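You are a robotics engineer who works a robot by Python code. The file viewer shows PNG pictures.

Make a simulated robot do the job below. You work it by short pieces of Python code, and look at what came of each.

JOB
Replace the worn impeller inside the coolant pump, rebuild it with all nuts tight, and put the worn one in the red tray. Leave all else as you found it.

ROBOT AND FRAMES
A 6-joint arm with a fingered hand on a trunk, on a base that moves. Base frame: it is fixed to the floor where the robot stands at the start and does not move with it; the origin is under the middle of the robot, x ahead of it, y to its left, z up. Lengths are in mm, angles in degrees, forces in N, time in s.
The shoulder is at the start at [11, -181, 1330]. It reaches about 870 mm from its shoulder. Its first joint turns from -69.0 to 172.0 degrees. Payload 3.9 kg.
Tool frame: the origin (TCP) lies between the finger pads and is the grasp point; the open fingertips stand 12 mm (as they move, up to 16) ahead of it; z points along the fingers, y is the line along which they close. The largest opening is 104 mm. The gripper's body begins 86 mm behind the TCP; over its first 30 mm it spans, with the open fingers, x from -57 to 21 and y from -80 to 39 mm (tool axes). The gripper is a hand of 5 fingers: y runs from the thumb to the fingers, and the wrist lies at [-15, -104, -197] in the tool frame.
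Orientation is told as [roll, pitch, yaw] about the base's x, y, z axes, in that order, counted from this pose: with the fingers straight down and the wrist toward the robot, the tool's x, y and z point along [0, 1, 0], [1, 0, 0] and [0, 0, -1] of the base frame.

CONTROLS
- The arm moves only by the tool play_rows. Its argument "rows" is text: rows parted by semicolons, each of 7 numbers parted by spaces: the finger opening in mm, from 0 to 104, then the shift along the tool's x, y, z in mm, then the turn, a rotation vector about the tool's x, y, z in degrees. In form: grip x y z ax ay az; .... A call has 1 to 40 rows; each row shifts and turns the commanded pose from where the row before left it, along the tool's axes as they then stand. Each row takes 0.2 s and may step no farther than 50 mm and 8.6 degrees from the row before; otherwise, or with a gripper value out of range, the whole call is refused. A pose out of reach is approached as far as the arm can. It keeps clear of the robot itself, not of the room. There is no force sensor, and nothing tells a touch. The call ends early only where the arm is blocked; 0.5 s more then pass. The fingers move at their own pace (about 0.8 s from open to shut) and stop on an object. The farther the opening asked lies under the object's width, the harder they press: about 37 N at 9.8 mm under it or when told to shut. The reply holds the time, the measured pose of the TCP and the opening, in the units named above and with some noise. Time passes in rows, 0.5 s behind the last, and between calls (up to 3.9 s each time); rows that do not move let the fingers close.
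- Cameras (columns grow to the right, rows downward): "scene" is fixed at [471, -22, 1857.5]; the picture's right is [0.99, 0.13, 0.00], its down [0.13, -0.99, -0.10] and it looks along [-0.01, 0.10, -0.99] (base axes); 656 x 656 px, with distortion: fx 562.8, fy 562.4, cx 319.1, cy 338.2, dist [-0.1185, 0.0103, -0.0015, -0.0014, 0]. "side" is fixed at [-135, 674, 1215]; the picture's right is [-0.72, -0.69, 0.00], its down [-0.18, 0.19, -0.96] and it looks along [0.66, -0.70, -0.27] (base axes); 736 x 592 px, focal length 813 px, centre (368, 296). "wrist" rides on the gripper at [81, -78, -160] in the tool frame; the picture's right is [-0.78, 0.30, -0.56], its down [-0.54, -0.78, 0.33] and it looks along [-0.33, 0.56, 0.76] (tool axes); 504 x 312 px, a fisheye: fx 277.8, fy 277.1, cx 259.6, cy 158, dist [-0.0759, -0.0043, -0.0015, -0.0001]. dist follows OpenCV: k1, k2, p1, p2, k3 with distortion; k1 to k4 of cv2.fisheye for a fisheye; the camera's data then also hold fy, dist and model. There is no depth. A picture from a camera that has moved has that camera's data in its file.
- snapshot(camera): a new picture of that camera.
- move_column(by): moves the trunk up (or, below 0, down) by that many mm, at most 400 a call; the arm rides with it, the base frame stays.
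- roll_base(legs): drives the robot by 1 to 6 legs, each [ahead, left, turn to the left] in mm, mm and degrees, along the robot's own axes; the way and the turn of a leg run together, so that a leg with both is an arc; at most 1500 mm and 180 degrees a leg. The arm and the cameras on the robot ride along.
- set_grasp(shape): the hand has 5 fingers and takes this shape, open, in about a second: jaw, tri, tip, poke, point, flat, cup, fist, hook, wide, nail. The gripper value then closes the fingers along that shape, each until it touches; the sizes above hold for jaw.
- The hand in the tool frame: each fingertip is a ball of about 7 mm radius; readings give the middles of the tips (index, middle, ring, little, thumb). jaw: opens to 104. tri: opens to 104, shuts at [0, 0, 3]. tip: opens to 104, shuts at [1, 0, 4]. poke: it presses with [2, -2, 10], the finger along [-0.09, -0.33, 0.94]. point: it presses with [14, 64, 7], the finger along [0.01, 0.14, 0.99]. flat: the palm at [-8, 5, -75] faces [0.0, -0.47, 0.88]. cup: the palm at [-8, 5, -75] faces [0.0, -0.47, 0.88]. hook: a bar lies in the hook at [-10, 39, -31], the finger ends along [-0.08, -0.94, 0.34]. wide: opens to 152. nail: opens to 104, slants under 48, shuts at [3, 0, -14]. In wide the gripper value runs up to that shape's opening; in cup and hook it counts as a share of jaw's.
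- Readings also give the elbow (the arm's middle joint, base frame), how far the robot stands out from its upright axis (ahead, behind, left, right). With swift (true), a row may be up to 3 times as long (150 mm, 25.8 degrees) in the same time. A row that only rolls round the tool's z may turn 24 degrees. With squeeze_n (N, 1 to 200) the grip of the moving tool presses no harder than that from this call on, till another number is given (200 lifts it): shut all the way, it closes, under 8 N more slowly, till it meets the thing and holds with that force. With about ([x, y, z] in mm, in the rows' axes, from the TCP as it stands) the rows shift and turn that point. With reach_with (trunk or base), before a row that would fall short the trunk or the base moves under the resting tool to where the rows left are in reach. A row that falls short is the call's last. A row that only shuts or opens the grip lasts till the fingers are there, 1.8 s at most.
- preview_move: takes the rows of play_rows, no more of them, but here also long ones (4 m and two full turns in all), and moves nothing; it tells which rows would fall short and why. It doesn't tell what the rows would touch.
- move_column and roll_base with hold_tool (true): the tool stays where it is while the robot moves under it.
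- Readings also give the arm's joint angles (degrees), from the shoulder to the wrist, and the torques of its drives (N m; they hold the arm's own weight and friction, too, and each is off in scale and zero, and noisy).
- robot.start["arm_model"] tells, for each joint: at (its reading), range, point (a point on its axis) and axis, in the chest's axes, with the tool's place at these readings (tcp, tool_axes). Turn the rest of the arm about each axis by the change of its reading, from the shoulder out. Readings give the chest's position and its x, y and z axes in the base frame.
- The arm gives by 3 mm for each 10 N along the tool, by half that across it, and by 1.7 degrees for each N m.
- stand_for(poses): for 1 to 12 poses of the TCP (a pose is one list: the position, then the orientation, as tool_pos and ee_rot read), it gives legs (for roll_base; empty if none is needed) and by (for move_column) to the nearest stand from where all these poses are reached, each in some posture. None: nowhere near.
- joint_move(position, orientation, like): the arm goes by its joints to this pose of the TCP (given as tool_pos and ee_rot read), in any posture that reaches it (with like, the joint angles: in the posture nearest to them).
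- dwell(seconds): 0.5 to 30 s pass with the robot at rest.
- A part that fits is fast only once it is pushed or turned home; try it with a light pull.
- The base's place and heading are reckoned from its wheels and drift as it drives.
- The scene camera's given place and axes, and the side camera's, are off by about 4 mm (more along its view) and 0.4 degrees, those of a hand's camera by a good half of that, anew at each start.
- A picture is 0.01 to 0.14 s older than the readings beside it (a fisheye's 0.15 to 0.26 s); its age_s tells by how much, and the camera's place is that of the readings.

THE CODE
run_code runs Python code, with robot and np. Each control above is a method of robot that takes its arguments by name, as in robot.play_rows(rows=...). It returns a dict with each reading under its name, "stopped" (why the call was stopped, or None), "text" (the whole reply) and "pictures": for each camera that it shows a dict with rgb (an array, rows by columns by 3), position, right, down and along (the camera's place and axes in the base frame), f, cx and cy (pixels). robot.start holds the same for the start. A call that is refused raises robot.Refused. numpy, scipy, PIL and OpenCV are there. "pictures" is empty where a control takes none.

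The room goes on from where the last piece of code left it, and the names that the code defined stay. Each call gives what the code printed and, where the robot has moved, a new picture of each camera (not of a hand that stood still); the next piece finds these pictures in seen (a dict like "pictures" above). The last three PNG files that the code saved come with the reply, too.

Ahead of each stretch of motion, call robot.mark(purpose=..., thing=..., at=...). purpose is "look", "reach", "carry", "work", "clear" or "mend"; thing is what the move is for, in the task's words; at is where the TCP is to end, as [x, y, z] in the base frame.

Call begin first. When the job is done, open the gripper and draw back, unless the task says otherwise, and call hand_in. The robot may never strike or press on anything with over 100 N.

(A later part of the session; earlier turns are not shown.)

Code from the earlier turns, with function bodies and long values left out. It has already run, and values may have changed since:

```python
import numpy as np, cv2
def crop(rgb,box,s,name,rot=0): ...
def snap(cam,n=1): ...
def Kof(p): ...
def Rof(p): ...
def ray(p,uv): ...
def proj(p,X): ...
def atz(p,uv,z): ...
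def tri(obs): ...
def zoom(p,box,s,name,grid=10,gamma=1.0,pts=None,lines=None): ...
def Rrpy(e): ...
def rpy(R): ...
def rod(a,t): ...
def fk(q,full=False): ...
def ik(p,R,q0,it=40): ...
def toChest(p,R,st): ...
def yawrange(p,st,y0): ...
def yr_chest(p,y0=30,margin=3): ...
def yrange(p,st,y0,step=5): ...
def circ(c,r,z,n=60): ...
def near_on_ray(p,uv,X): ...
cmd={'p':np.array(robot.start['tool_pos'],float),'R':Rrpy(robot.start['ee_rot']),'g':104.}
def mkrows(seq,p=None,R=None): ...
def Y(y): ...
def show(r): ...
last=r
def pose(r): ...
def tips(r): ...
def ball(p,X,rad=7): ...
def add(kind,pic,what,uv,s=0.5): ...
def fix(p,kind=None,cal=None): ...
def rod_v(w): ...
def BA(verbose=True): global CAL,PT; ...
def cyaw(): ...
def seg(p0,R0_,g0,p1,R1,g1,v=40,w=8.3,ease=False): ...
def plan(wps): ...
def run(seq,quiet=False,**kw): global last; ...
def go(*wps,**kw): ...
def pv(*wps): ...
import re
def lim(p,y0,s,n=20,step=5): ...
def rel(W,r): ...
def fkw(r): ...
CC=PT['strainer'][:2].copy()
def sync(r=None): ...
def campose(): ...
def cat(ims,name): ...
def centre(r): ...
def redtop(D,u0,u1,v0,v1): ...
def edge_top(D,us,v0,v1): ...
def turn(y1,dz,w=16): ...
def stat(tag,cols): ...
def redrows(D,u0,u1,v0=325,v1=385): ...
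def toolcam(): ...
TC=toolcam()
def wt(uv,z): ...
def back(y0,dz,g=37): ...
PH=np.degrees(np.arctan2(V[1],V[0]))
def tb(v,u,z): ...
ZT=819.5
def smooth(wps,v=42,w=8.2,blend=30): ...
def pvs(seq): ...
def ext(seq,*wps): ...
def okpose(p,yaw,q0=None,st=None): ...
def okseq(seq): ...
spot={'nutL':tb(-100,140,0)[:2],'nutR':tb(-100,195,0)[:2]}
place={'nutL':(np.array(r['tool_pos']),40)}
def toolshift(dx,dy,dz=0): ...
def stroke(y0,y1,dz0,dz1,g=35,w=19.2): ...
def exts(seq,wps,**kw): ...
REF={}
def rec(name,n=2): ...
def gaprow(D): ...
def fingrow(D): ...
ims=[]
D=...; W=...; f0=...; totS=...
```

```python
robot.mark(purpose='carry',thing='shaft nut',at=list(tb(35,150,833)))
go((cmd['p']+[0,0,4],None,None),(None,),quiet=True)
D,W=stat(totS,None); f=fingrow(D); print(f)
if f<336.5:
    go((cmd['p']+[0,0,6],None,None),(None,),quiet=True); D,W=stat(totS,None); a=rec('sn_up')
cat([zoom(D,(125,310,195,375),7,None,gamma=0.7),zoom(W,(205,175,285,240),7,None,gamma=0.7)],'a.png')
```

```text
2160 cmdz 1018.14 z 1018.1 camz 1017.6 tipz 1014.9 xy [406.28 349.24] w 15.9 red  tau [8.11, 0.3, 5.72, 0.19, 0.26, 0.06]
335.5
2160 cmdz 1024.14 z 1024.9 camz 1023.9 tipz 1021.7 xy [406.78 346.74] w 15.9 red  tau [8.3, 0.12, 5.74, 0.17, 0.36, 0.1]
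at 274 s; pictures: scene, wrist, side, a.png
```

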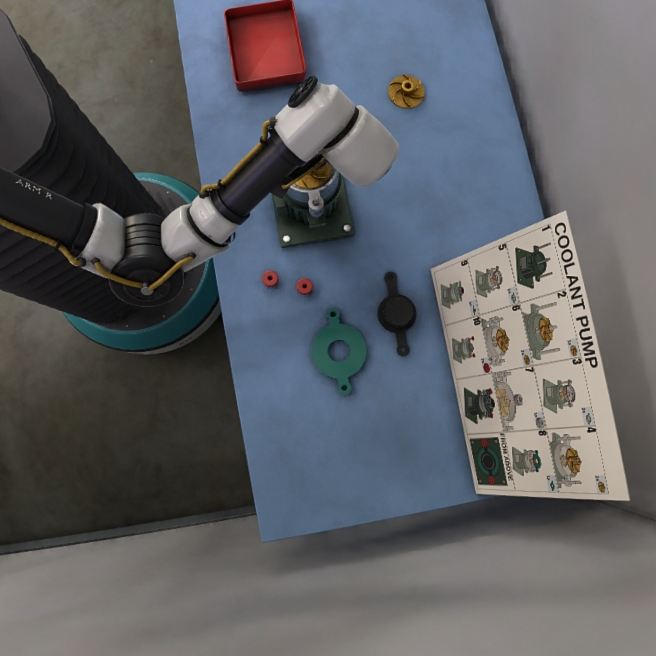

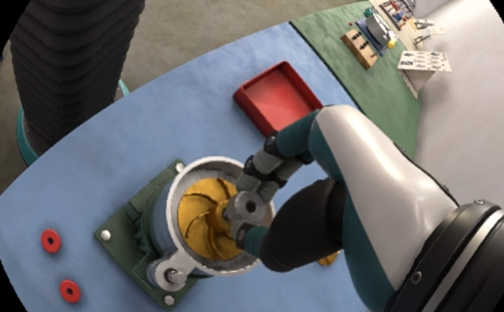

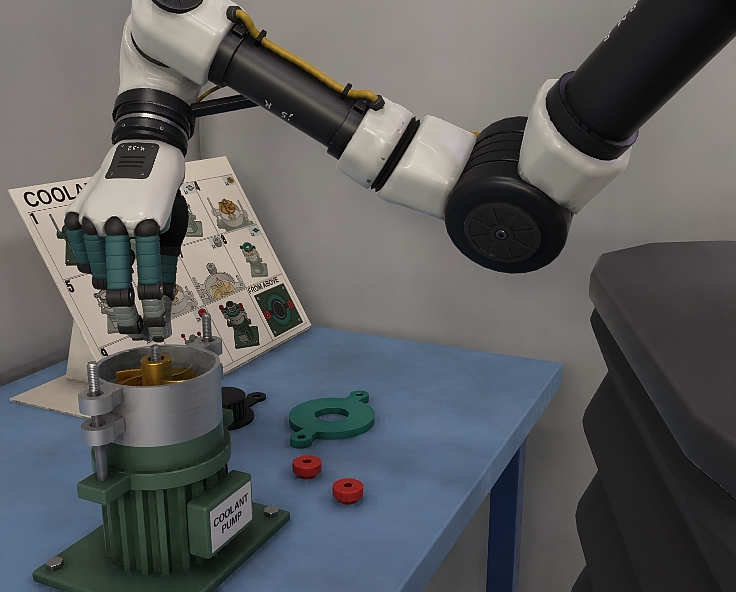

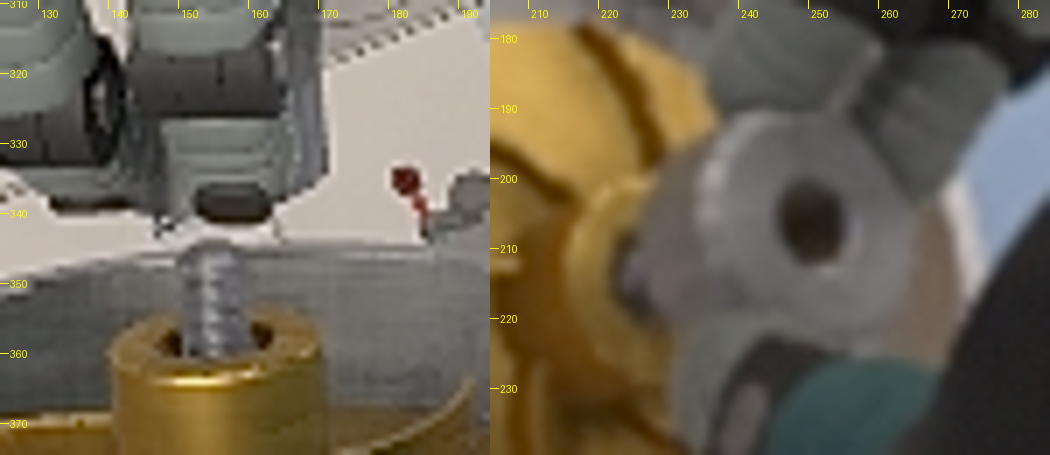

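```python
spot['sn']=tb(40,155,0)[:2]
robot.mark(purpose='carry',thing='shaft nut',at=[*spot['sn'],834])
s=smooth([(cmd['p']+[0,0,14],124),(tb(50,120,1042),95),([*spot['sn'],960],75),([*spot['sn'],841],60)])
s=ext(s,(None,))
if okseq(s) and pvs(s):
    run(s)
    W=snap('wrist',2);D=snap('side',2);print(last['fingertips'],campose()[0])
    u,v=proj(fix(D),[*spot['sn'],830]).astype(int)
    cat([zoom(D,(u-45,v-45,u+45,v+35),6,None,gamma=0.7,lines=[proj(fix(D),circ(cmd['p'],12.5,ZT))]),zoom(W,(210,160,300,255),5,None,gamma=0.7)],'a.png')
def tst(v,u,yaw,zs=(900,870,845,835)):
    seq=[(tb(60,200,950),Y(40),50),(tb(60,u*0.7,950) if u>0 else tb(100,u,1000),Y(yaw),50)]+[(tb(v,u,z),Y(yaw),50) for z in zs]
    t=robot.preview_move(rows=';'.join(mkrows(seq)))['text'].split('\n')[0]
    m=re.search(r'would fall short: row ([\d, ]+)\(row \d+: ([^;]*)',t); return 'ok' if not m else m.group(1)+m.group(2)[:18]
for v,u in [(110,400),(60,430),(0,460),(-50,440),(-100,430),(-110,300),(-110,230),(-60,400),(120,120),(130,-150),(60,-170),(0,-170),(-60,-160)]:
    print((v,u),[ (y,tst(v,u,y)) for y in (-10,18.6,50)])
```

```text
12 every row is in reach
t 276.4 pos [494.2 211.3 840.5] err [-0.18 -2.7  -0.5 ] rot [0.1, 0.2, 59.8] rerr [-0.12  0.19 -0.2 ] w 16.2 chestz 1351.4 stop None
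[[8.8, 14.8, 4.1], [-10.4, 13.8, 4.1], [-24.4, -3.6, -66.5], [-37.0, -6.2, -70.8], [0.0, -16.6, 2.3]] [493.92 212.63 840.96]
(110, 400) [(-10, '5, 6 the arm is stretch'), (18.6, '3, 4, 5, 6 the arm is stretch'), (50, '3, 4, 5, 6 the arm is stretch')]
(60, 430) [(-10, 'ok'), (18.6, '4, 5, 6 the arm is stretch'), (50, '3, 4, 5, 6 the arm is stretch')]
(0, 460) [(-10, 'ok'), (18.6, '6 the arm is stretch'), (50, '3, 4, 5, 6 the arm is stretch')]
(-50, 440) [(-10, "3 the arm can't take"), (18.6, "3 the arm can't take"), (50, '5, 6 the arm is stretch')]
(-100, 430) [(-10, "3, 4, 5, 6 the arm can't take"), (18.6, "3, 4, 5, 6 the arm can't take"), (50, '3 joint 4 at its end')]
(-110, 300) [(-10, "3, 4, 5 the arm can't take"), (18.6, "3, 4, 5, 6 the arm can't take"), (50, "3, 4, 5 the arm can't take")]
(-110, 230) [(-10, "3 the arm can't take"), (18.6, "3, 4 the arm can't take"), (50, "3, 4, 5 the arm can't take")]
(-60, 400) [(-10, "3, 4 the arm can't take"), (18.6, "3, 4 the arm can't take"), (50, 'ok')]
(120, 120) [(-10, 'ok'), (18.6, 'ok'), (50, 'ok')]
(130, -150) [(-10, 'ok'), (18.6, 'ok'), (50, 'ok')]
(60, -170) [(-10, '3, 4, 5, 6 the arm would meet'), (18.6, '3, 4, 5, 6 the arm would meet'), (50, 'ok')]
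(0, -170) [(-10, '3, 4, 5, 6 the arm would meet'), (18.6, '3, 4, 5, 6 the arm would meet'), (50, '3 the arm would meet')]
(-60, -160) [(-10, '3, 4, 5, 6 the arm would meet'), (18.6, '3, 4, 5, 6 the arm would meet'), (50, '3, 4, 5, 6 the arm would meet')]
at 276 s; pictures: scene, wrist, side, a.png
```

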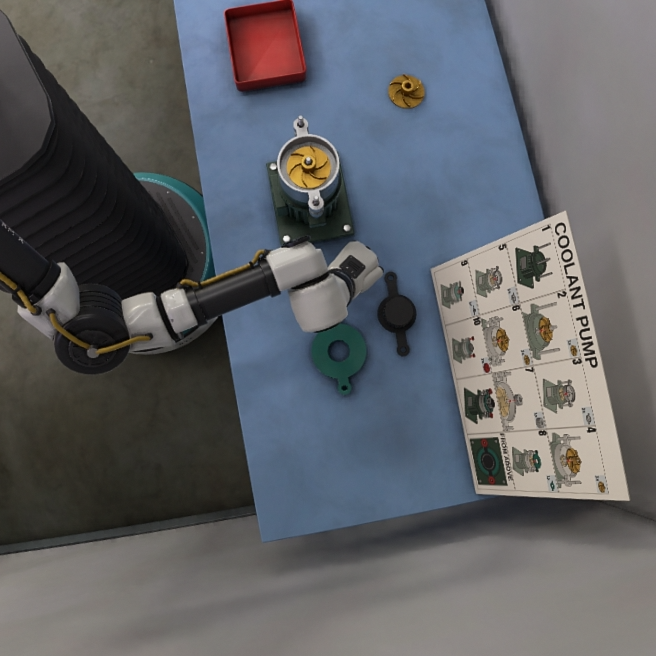

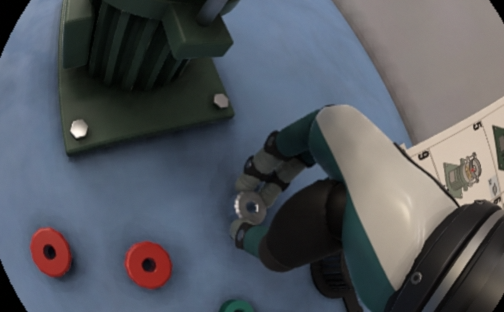

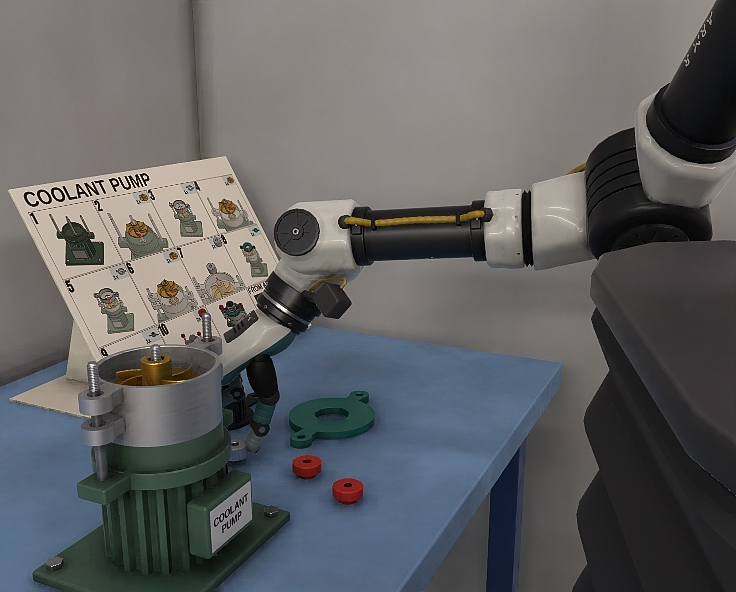

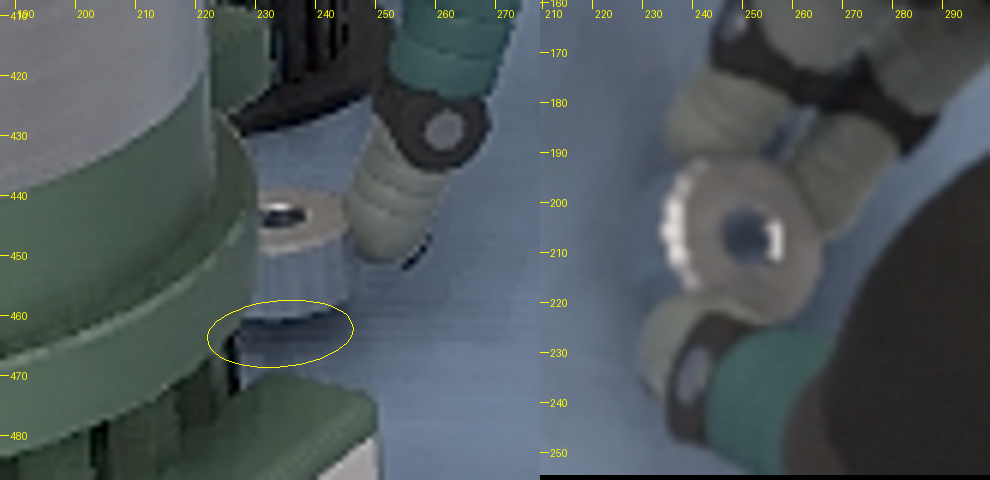

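```python
r=go((cmd['p']+[0,0,-7.7],None,None,4),(None,)); a=rec('sn_set',1)
place['sn']=(cmd['p'].copy(),60)
robot.mark(purpose='clear',thing='shaft nut',at=[*spot['sn'],870])
go((None,None,38),(cmd['p']+[0,0,20],None,None,22),quiet=True)
S6=snap('scene',6);D6=snap('side',4)
robot.mark(purpose='reach',thing='top impeller',at=[*CC,992])
s=smooth([([*spot['sn'],960],50),(tb(45,130,1045),35),([*CC,1045],PH),([*CC,1016],PH)]); s=ext(s,(None,),(None,))
if okseq(s) and pvs(s):
    r=run(s)
    b=rec('i3_hover',3);W,D=b['W'],b['D'];print(last['fingertips'],campose()[0]); T=tips(r)
    cat([zoom(D,(100,300,220,400),6,None,gamma=0.7,lines=[ball(fix(D),x) for x in T]),zoom(W,(170,150,300,270),6,None,gamma=0.7,lines=[proj(TC,circ([0,0],11.7,cmd['p'][2]-993)),proj(TC,circ([0,0],3.5,cmd['p'][2]-1003))])],'b.png')
zoom(S6,(280,135,336,195),14,'a.png',gamma=0.9)
```

```text
t 277.1 pos [493.6 213.8 833. ] err [-0.78 -0.2  -0.3 ] rot [0.1, 0.1, 60.0] rerr [-0.04  0.14 -0.  ] w 15.6 chestz 1351.4 stop None
12 every row is in reach
t 282.0 pos [ 406.3  349.  1015.8] err [-0.79  0.82 -0.2 ] rot [0.0, 0.0, 18.4] rerr [ 0.    0.   -0.18] w 38.4 chestz 1350.5 stop None
[[8.4, 25.3, 4.1], [-6.8, 26.5, 4.2], [-25.5, -7.4, -55.0], [-36.3, -7.5, -62.6], [-0.5, -27.3, 2.9]] [ 406.35  348.72 1017.12]
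at 282 s; pictures: scene, wrist, side, b.png, a.png
```

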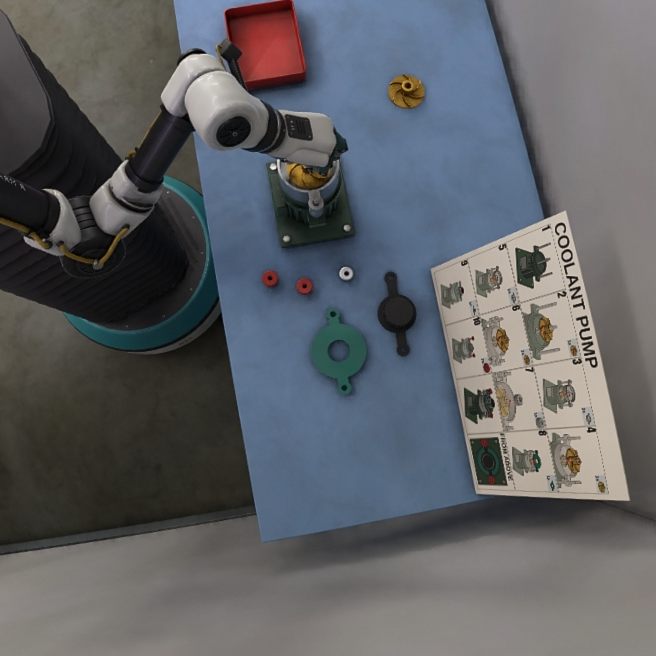

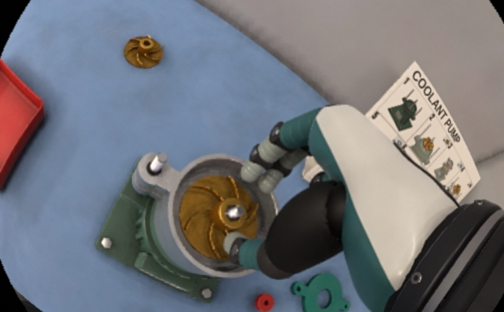

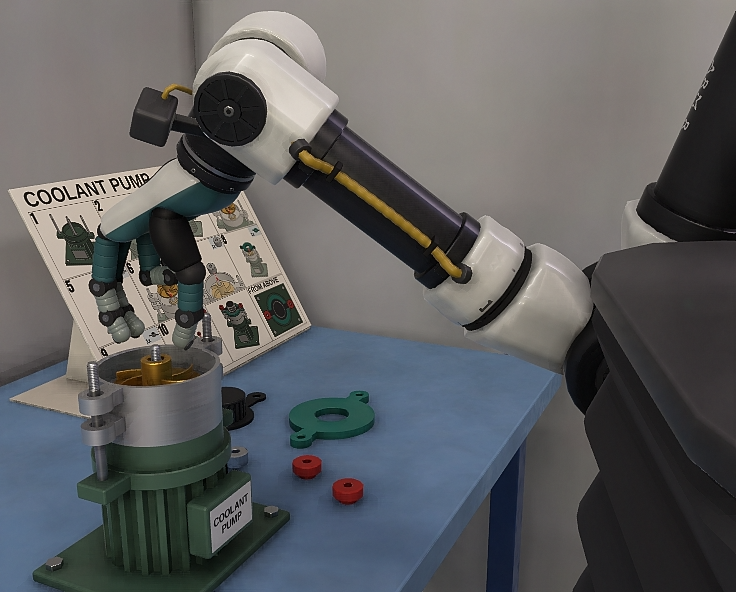

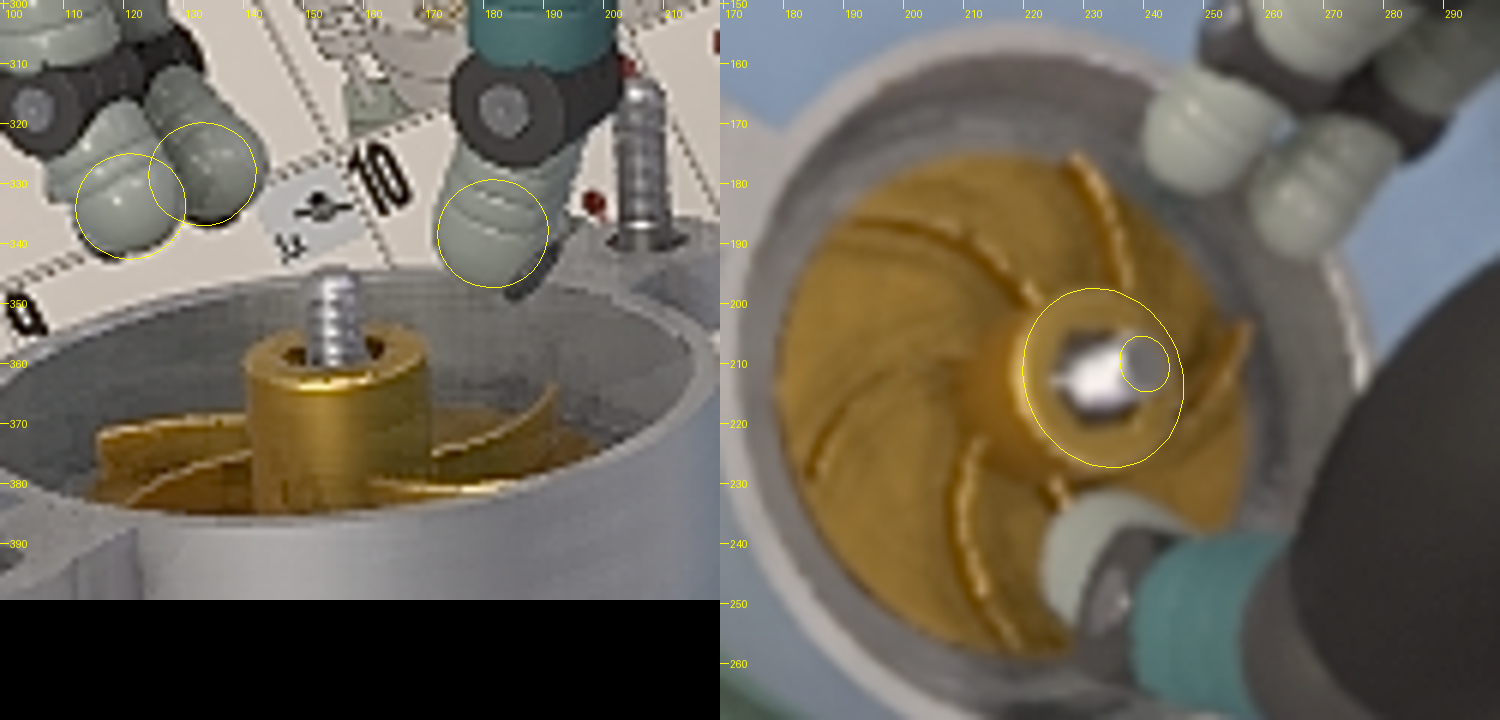

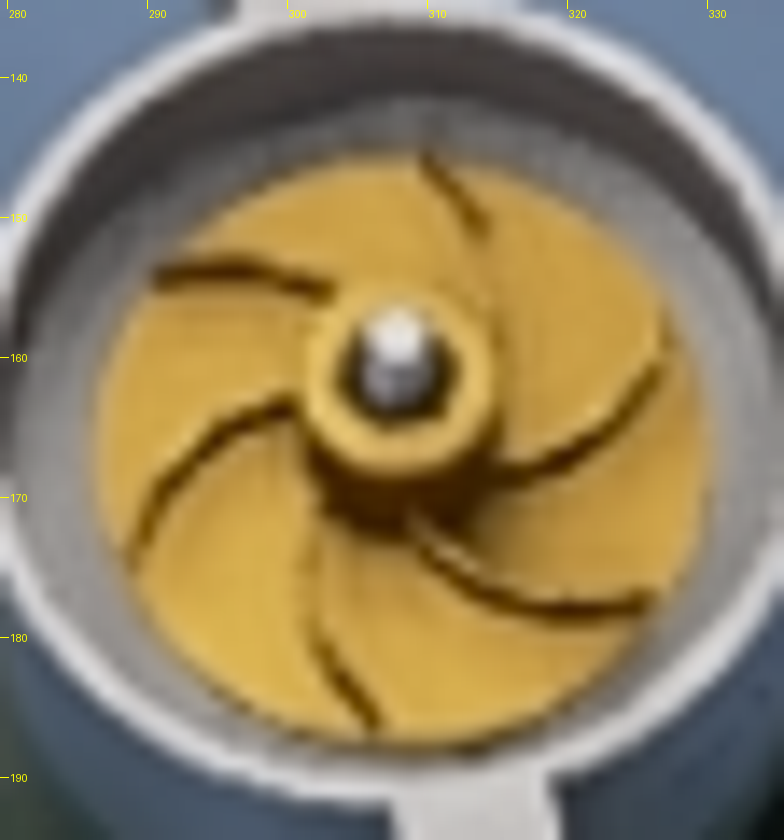

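```python
p1=toolshift(0.6,0,24)
go((p1+[0,0,6],None,34,10),(p1,None,34,6),(None,),(None,None,10),squeeze_n=15); print(last['fingertips'],centre(last))
a=rec('i3_grip')
spot['i3']=tb(115,-175,0)[:2]
robot.mark(purpose='carry',thing='top impeller',at=[*spot['i3'],843])
go((cmd['p']+[0,0,14],None,None,4),(None,)); print(last['fingertips'],last['joint torques'])
b=rec('i3_14')
cat([zoom(a['D'],(100,315,220,400),6,None,gamma=0.7),zoom(b['D'],(100,315,220,400),6,None,gamma=0.7)],'a.png')
```

```text
t 284.3 pos [407.  349.4 992.8] err [0.1  0.65 0.8 ] rot [0.0, 0.0, 18.4] rerr [ 0.    0.   -0.18] w 17.0 chestz 1350.4 stop None
[[9.1, 14.2, 3.6], [-8.9, 14.7, 2.9], [-24.7, -7.0, -60.7], [-35.8, -8.9, -67.1], [-0.2, -16.9, 2.8]] (array([-0.3 ,  0.07]), np.float64(16.970541126179743), array([407.16, 349.14, 989.7 ]))
t 285.4 pos [ 406.8  349.6 1005.5] err [-0.1   0.85 -0.5 ] rot [0.0, 0.1, 18.3] rerr [-0.03  0.09 -0.28] w 15.5 chestz 1350.4 stop None
[[8.7, 13.2, 3.9], [-9.0, 14.7, 4.2], [-25.2, -4.9, -65.9], [-36.8, -5.4, -69.4], [-0.4, -16.4, 3.0]] [12.02, 5.97, 0.38, 8.15, -1.77, 1.08, 0.03]
at 285 s; pictures: scene, wrist, side, a.png
```

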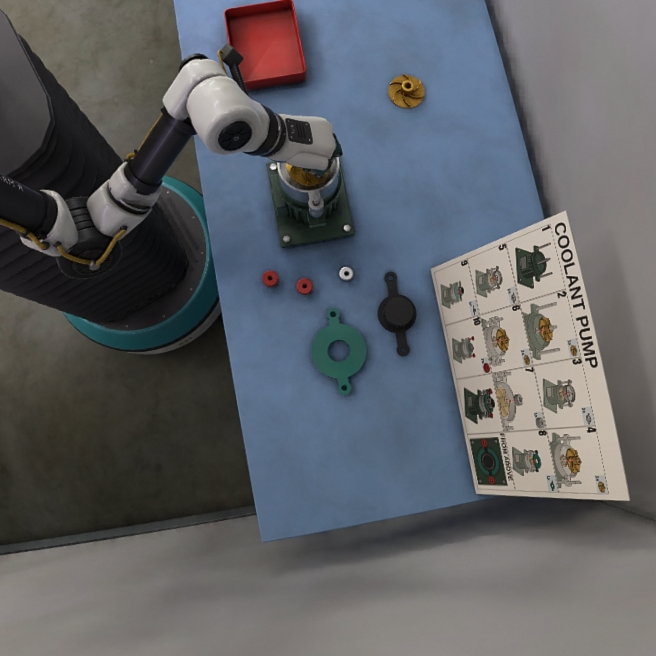

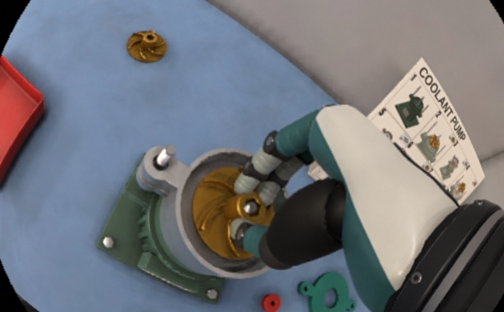

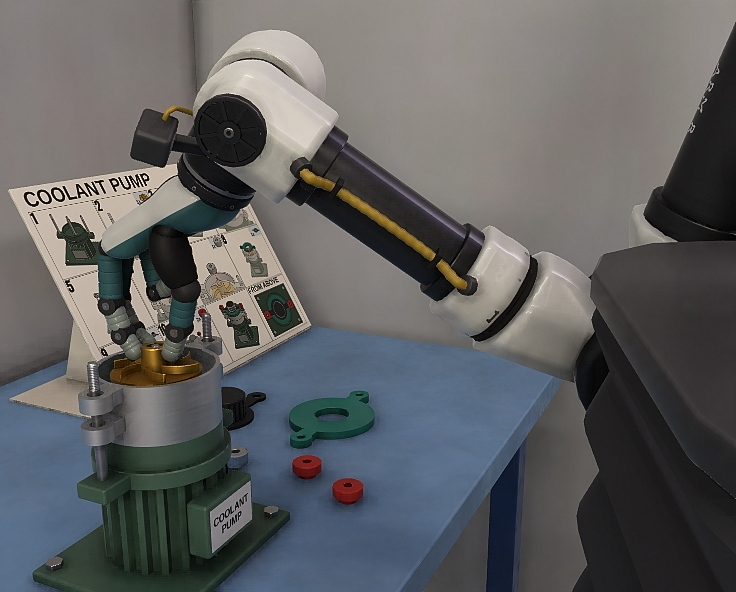

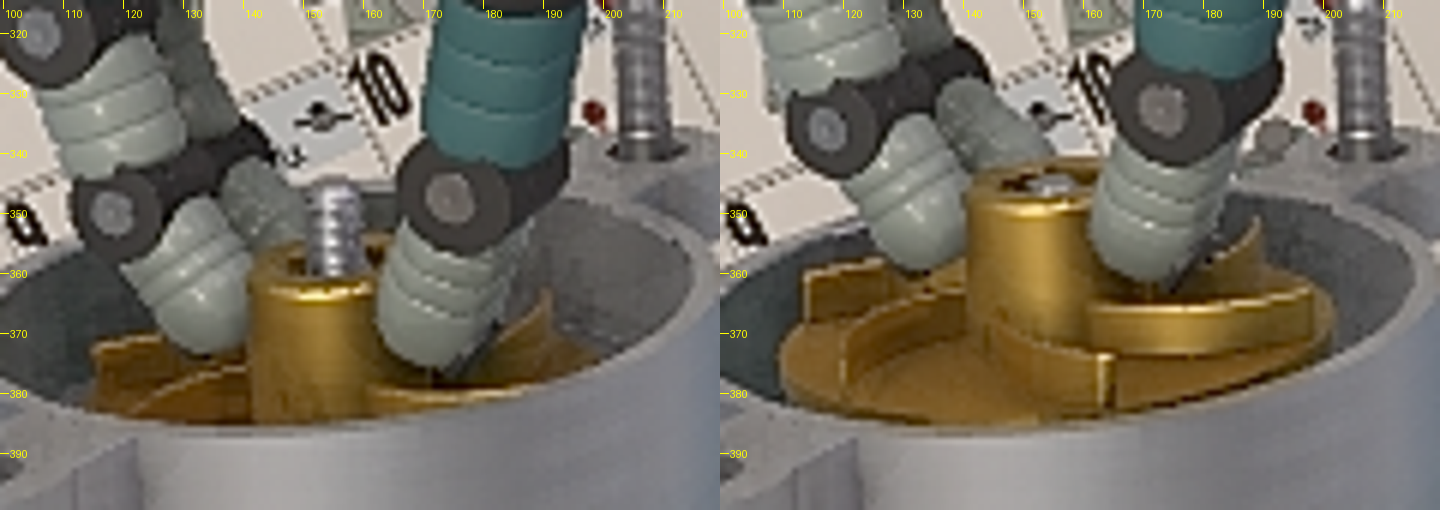

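```python
go((cmd['p']+[0,0,11],None,None,4),(None,)); print(last['fingertips'],last['joint torques'])
a=rec('i3_25')
go((cmd['p']+[0,0,14],None,None,5),(None,)); print(last['fingertips'],last['joint torques'])
b=rec('i3_up',3)
cat([zoom(a['D'],(100,290,220,390),6,None,gamma=0.7),zoom(b['D'],(100,290,220,390),6,None,gamma=0.7)],'a.png')
cat([zoom(REF[k]['W'],(180,150,300,270),4.5,None,gamma=0.7) for k in ('i3_grip','i3_25','i3_up')],'b.png')
```

```text
t 286.4 pos [ 407.   348.1 1016.5] err [ 0.1  -0.65 -0.5 ] rot [-0.1, 0.0, 18.3] rerr [-0.09 -0.03 -0.28] w 15.4 chestz 1351.3 stop None
[[8.7, 13.2, 3.9], [-9.0, 14.7, 4.2], [-25.2, -4.9, -65.9], [-37.2, -4.6, -70.9], [-0.5, -16.8, 2.7]] [10.89, 3.64, 0.54, 7.16, -1.11, 0.88, 0.02]
t 287.5 pos [ 406.9  349.4 1031.7] err [0.   0.65 0.7 ] rot [0.0, 0.0, 18.4] rerr [ 0.    0.   -0.18] w 16.2 chestz 1351.2 stop None
[[8.9, 12.4, 4.3], [-9.4, 15.3, 2.2], [-25.2, -4.9, -65.9], [-37.2, -4.6, -70.9], [-0.1, -16.1, 2.7]] [10.8, 4.61, 0.15, 6.7, -0.98, 0.89, 0.09]
at 288 s; pictures: scene, wrist, side, a.png, b.png
```

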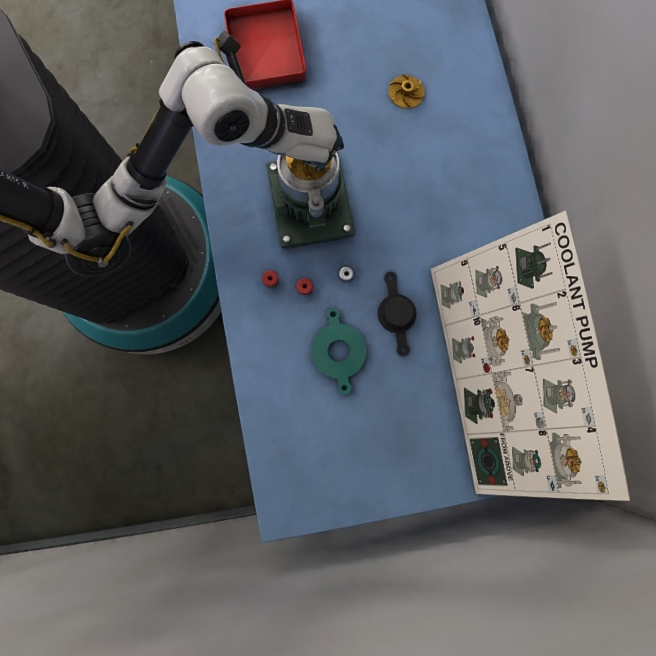

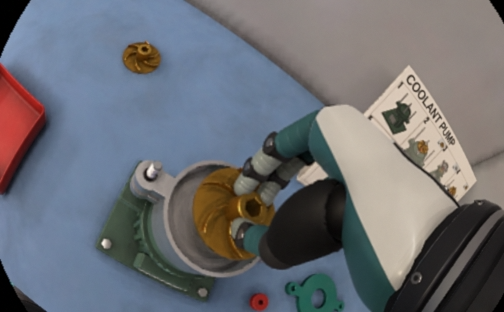

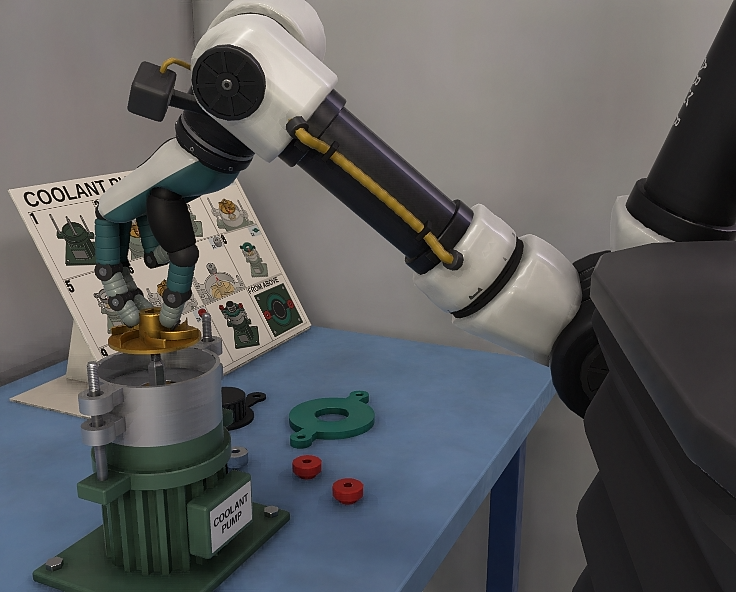

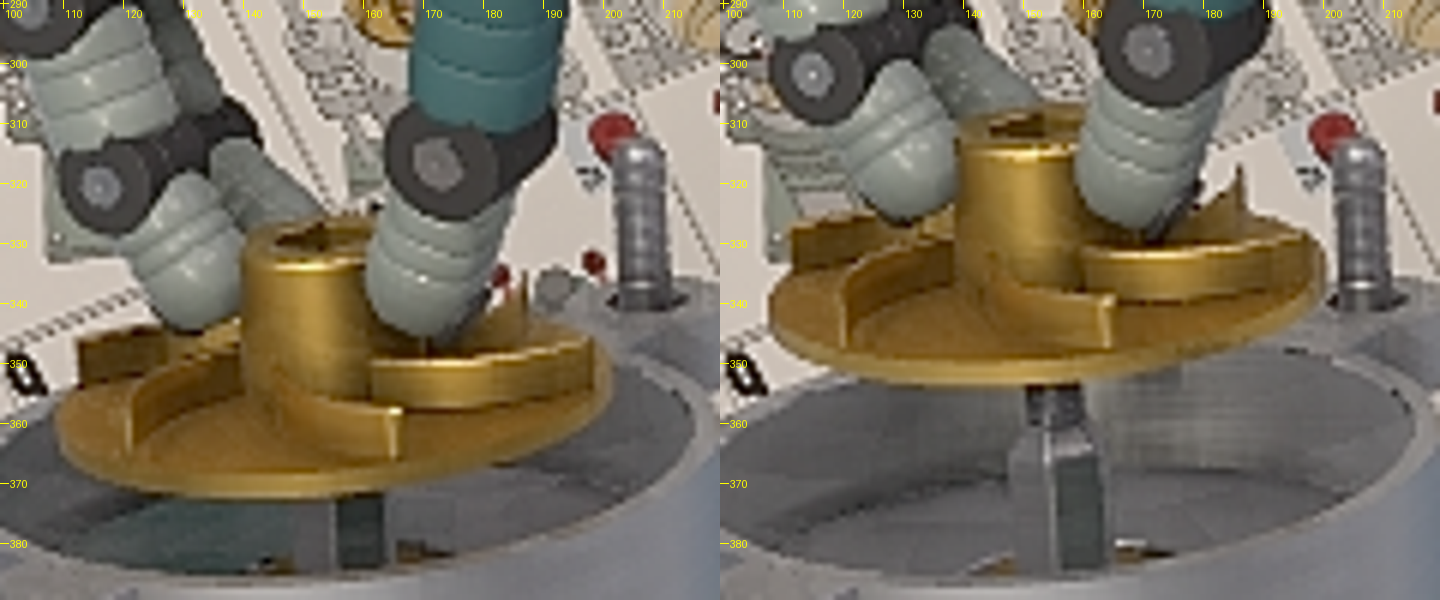

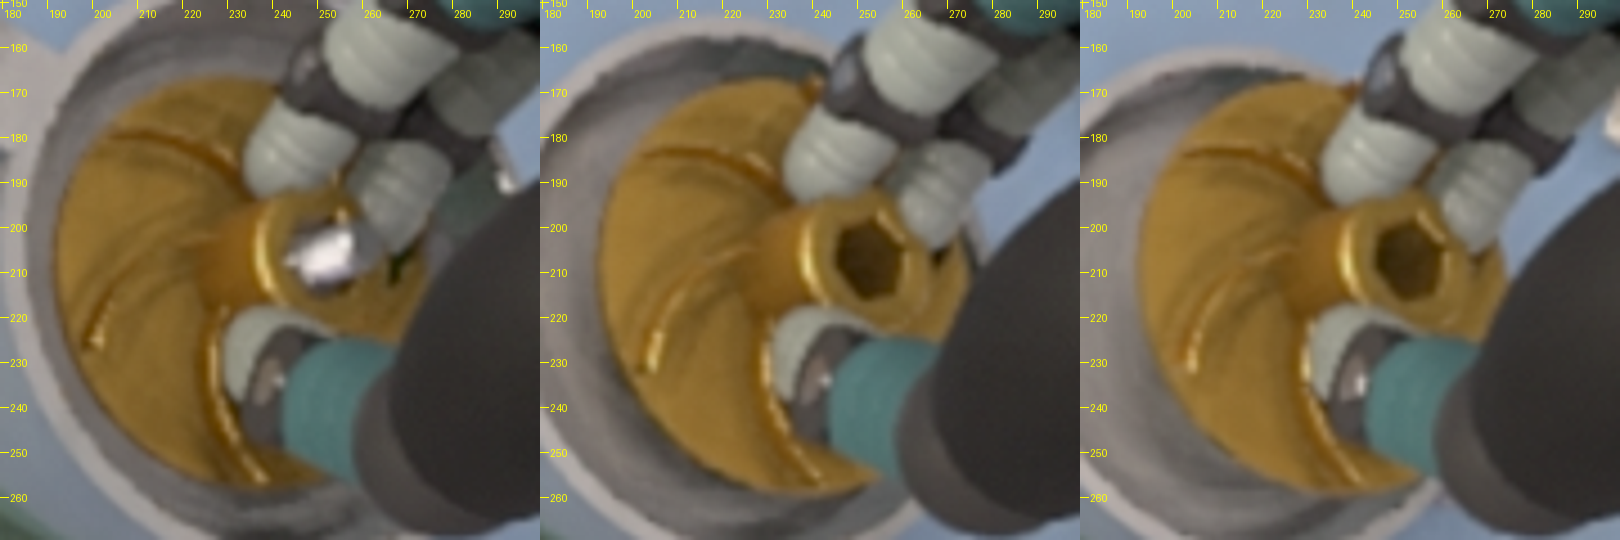

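```python
s=smooth([(cmd['p']+[0,0,20],),(tb(115,-150,1045),22),([*spot['i3'],980],25),([*spot['i3'],853],25)],v=38); s=ext(s,(None,))
if okseq(s) and pvs(s):
    r=run(s)
    b=rec('i3_hover2')
    cat([zoom(b['W'],(150,60,330,290),4,None,gamma=0.7)],'a.png')
    S7=snap('scene',6);D7=snap('side',4)
    cat([zoom(S7,(280,135,336,195),12,None,gamma=0.9),zoom(D7,(125,335,185,395),12,None,gamma=0.7)],'b.png')
```

```text
13 every row is in reach
t 291.0 pos [462.1 549.9 854. ] err [ 1.75 -0.8   1.  ] rot [0.0, 0.0, 24.7] rerr [ 0.   0.  -0.3] w 15.7 chestz 1350.7 stop None
at 291 s; pictures: scene, wrist, side, a.png, b.png
```

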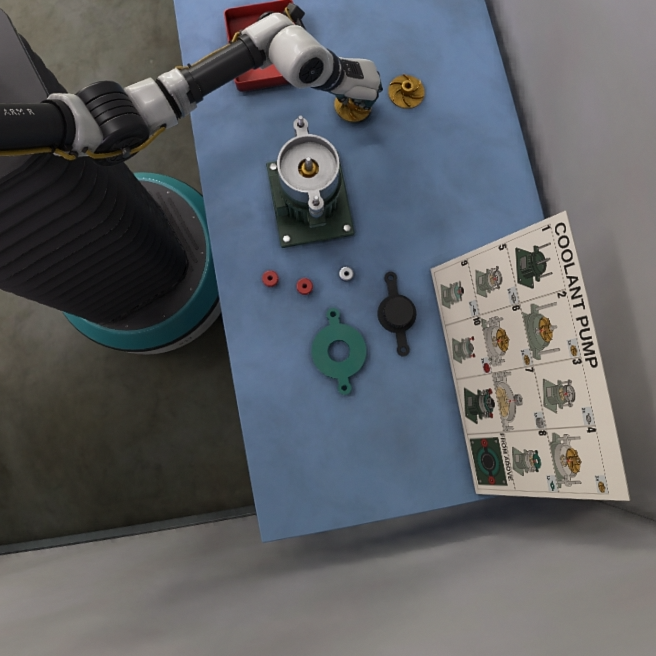

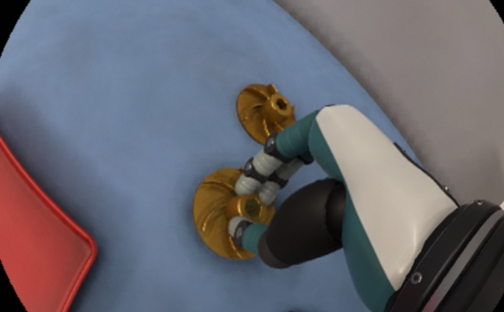

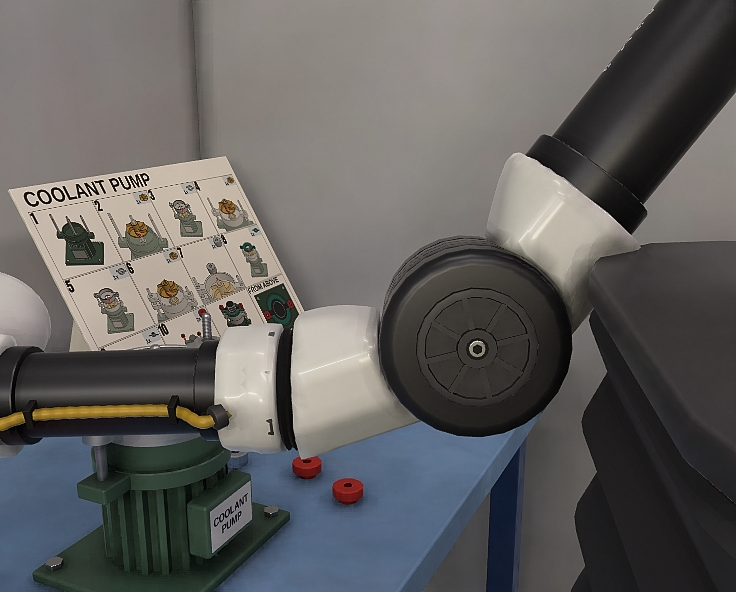

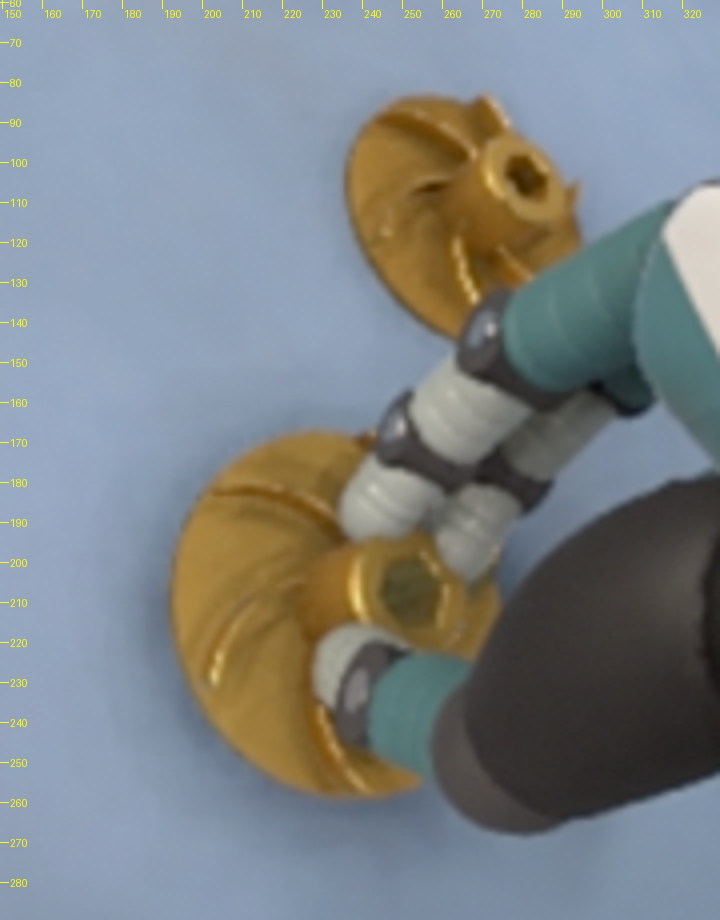

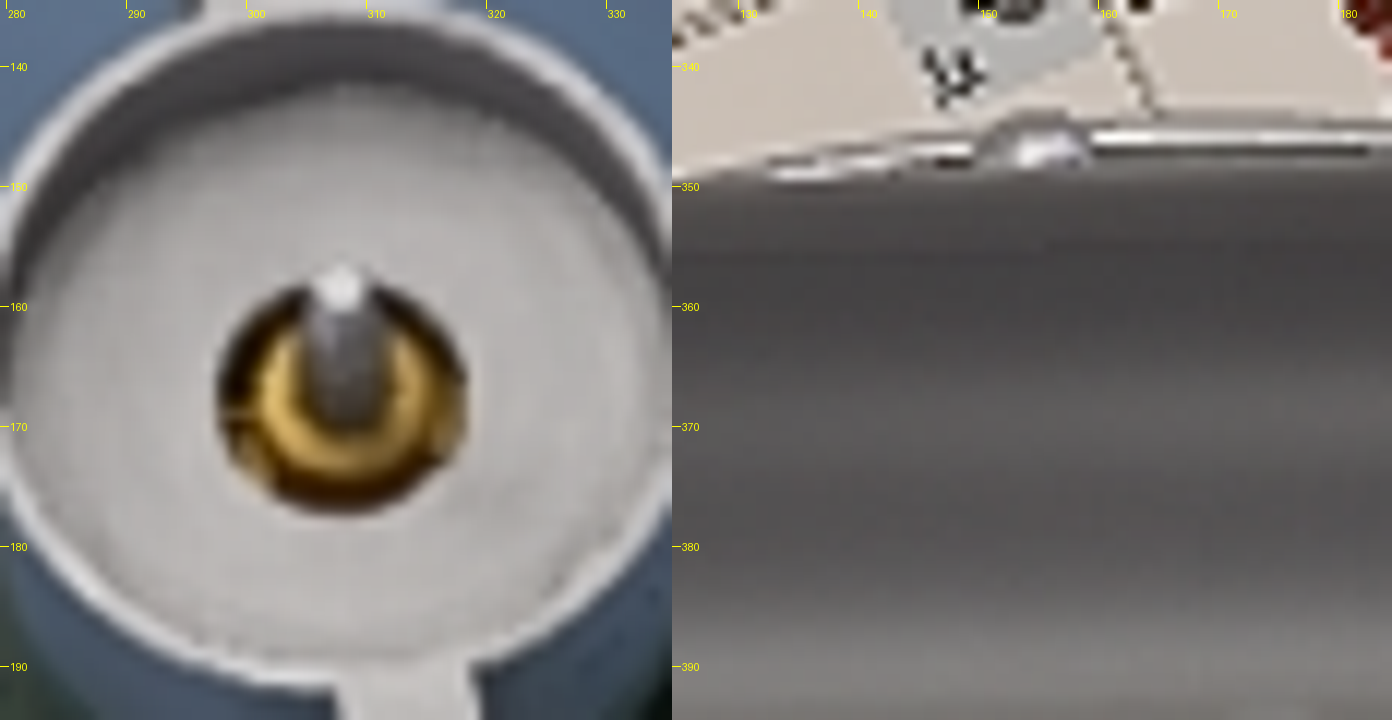

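```python
r=go((cmd['p']+[0,0,-6.5],None,None,7),(cmd['p']+[0,0,-9.3],None,None,3),(None,)); a=rec('i3_set',2); print(r['joint torques'],REF['i3_hover2']['r']['joint torques'])
place['i3']=(cmd['p'].copy(),25)
robot.mark(purpose='clear',thing='top impeller',at=[*spot['i3'],880])
go((None,None,36),(cmd['p']+[0,0,22],None,None,22),(None,),quiet=True); a=rec('i3_left',2)
robot.mark(purpose='reach',thing='upper stage ring',at=[*CC,987])
s=smooth([([*spot['i3'],990],25,60),(tb(105,-150,1045),22,90),([*CC,1045],PH,104),([*CC,1004],PH,104)]); s=ext(s,(None,))
if okseq(s) and pvs(s):
    r=run(s)
    b=rec('r2_hover',3);W,D=b['W'],b['D'];print(last['fingertips'],campose()[0]); T=tips(r); z=cmd['p'][2]
    cat([zoom(D,(60,300,240,420),5,None,gamma=0.7,lines=[ball(fix(D),x) for x in T]+[proj(fix(D),circ(CC,50,988))]),zoom(W,(130,120,330,312),4,None,gamma=0.7,lines=[proj(TC,circ([0,0],50,z-988)),proj(TC,circ([68,0],5.5,z-988)),proj(TC,circ([68,0],3.5,z-1011.7)),proj(TC,circ([0,0],3.5,z-1003))])],'a.png')
```

```text
t 291.6 pos [460.1 548.8 843.8] err [-0.25 -1.9   0.1 ] rot [-0.1, 0.1, 24.7] rerr [-0.13  0.05 -0.3 ] w 15.8 chestz 1350.7 stop None
[16.65, -1.24, 0.19, 8.46, -1.15, 0.9, 0.09] [16.69, -1.89, 0.28, 8.57, -1.13, 0.8, 0.05]
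12 every row is in reach
t 296.3 pos [ 407.1  348.2 1004.6] err [0.01 0.02 0.6 ] rot [-0.3, -0.1, 18.4] rerr [-0.25 -0.19 -0.18] w 96.3 chestz 1350.8 stop None
[[7.9, 57.0, 3.3], [-8.1, 58.9, 3.6], [-25.5, -6.7, -56.2], [-36.1, -8.0, -61.4], [0.6, -59.6, 0.9]] [ 406.44  347.25 1004.61]
at 300 s; pictures: scene, wrist, side, a.png
```

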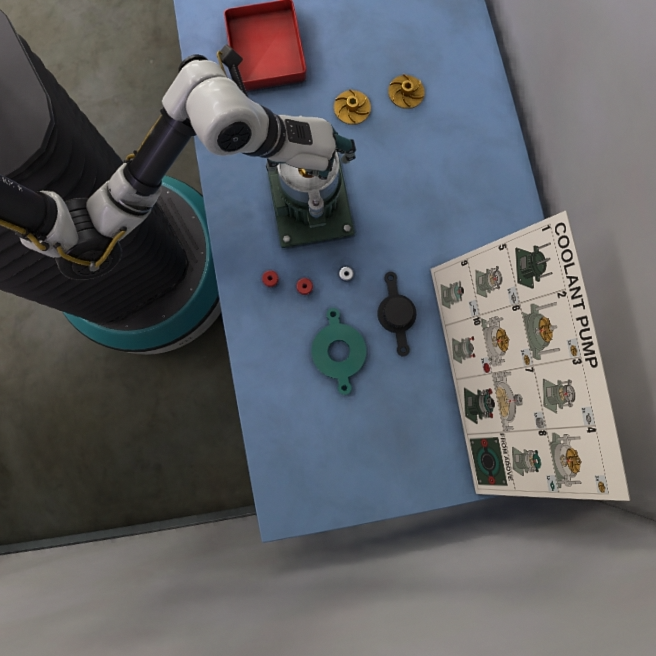

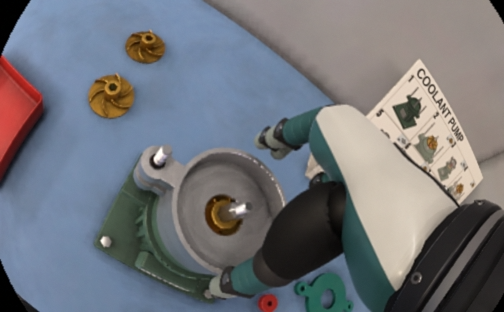

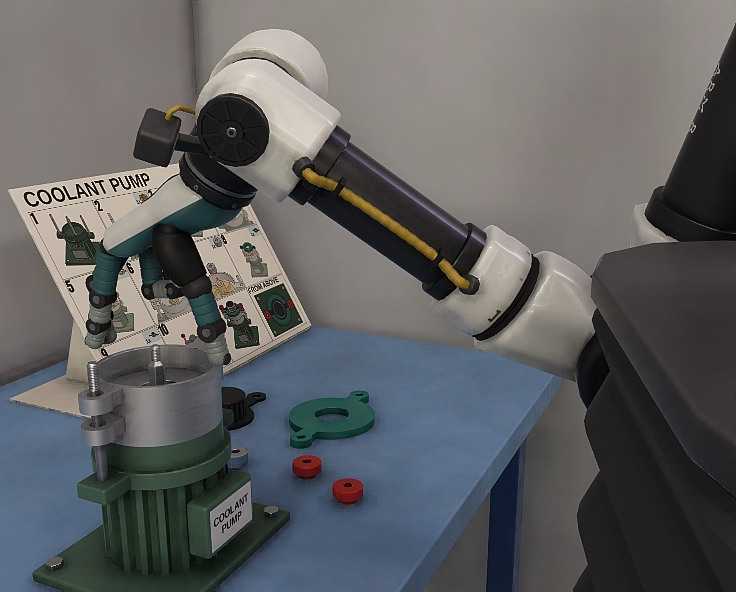

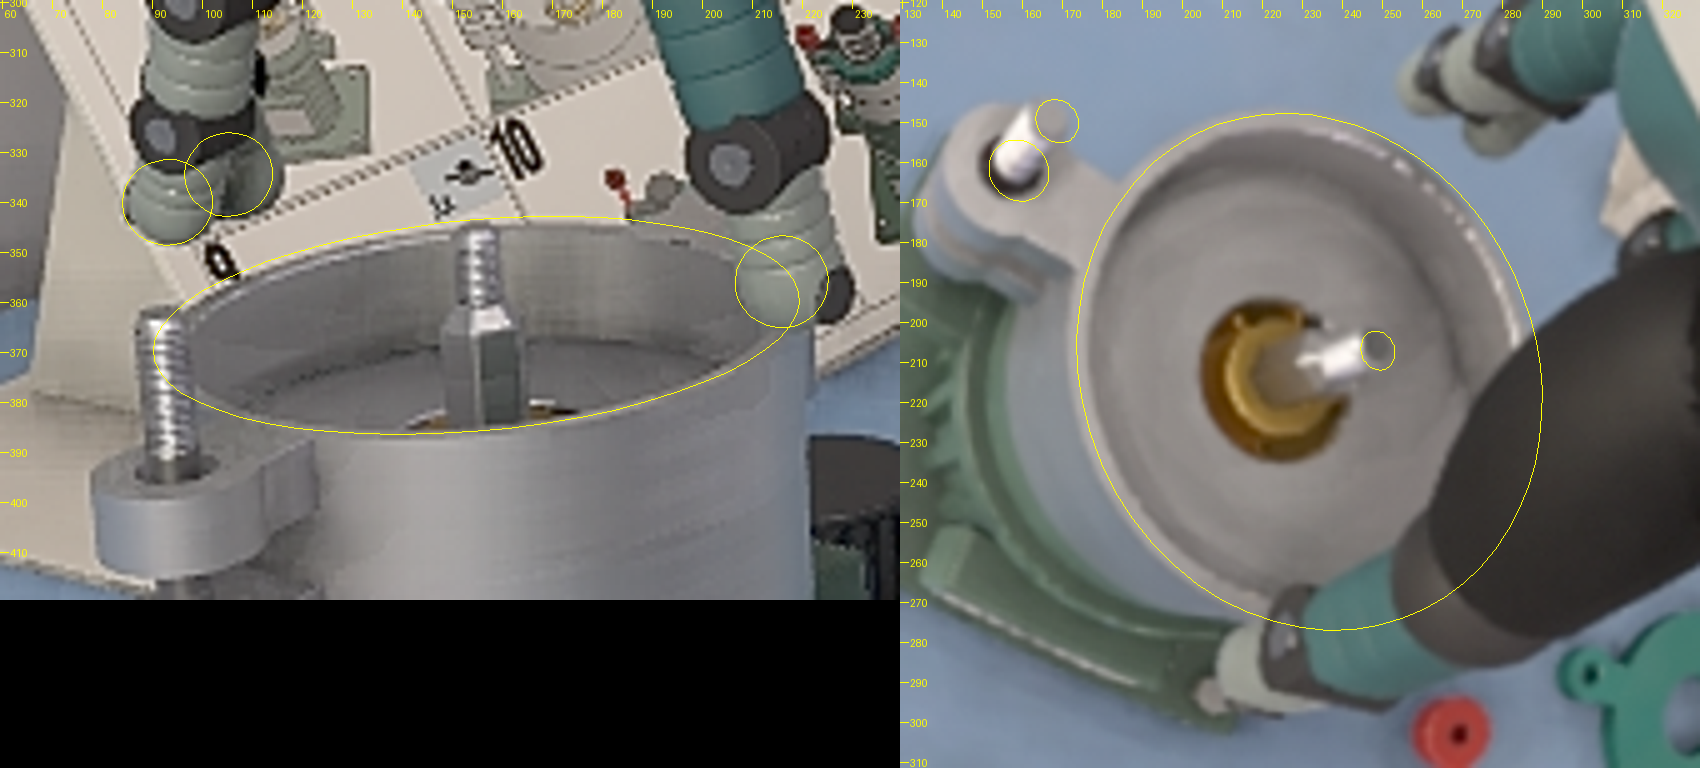

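```python
go((toolshift(0.7,0.1,18.8),None,None,6.5),(None,),(None,None,80),squeeze_n=25); print(last['fingertips'],last['joint torques'])
a=rec('r2_grip')
spot['r2']=tb(45,435,0)[:2]
robot.mark(purpose='carry',thing='upper stage ring',at=[*spot['r2'],843])
go((cmd['p']+[0,0,10],None,None,5),(None,)); print(last['fingertips'],last['joint torques'])
b=rec('r2_10')
cat([zoom(a['D'],(60,320,240,430),4,None,gamma=0.7),zoom(b['D'],(60,320,240,430),4,None,gamma=0.7)],'a.png')
cat([zoom(x['W'],(140,132,190,182),8,None,gamma=0.7) for x in(a,b)]+[zoom(x['S'],(295,180,335,220),10,None,gamma=0.7) for x in(a,b)],'b.png')
```

```text
t 304.2 pos [405.8 348.5 986.7] err [-1.16 -0.38  1.5 ] rot [-0.3, 0.0, 18.4] rerr [-0.28 -0.1  -0.18] w 94.3 chestz 1350.5 stop None
[[8.1, 56.5, 4.2], [-7.9, 54.1, 4.7], [-24.8, -7.3, -61.0], [-35.6, -6.8, -65.9], [0.8, -52.6, 2.7]] [9.08, 3.9, 0.2, 5.85, -0.7, 0.76, 0.08]
t 305.2 pos [406.6 349.3 995.5] err [-0.36  0.42  0.3 ] rot [-0.3, -0.1, 18.4] rerr [-0.25 -0.19 -0.18] w 94.4 chestz 1350.2 stop None
[[9.3, 56.4, 4.1], [-7.9, 54.1, 4.7], [-25.5, -5.0, -64.7], [-36.7, -4.6, -70.4], [0.8, -52.6, 2.7]] [10.01, 4.38, 0.63, 7.5, -0.99, 0.81, 0.09]
at 305 s; pictures: scene, wrist, side, a.png, b.png
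```

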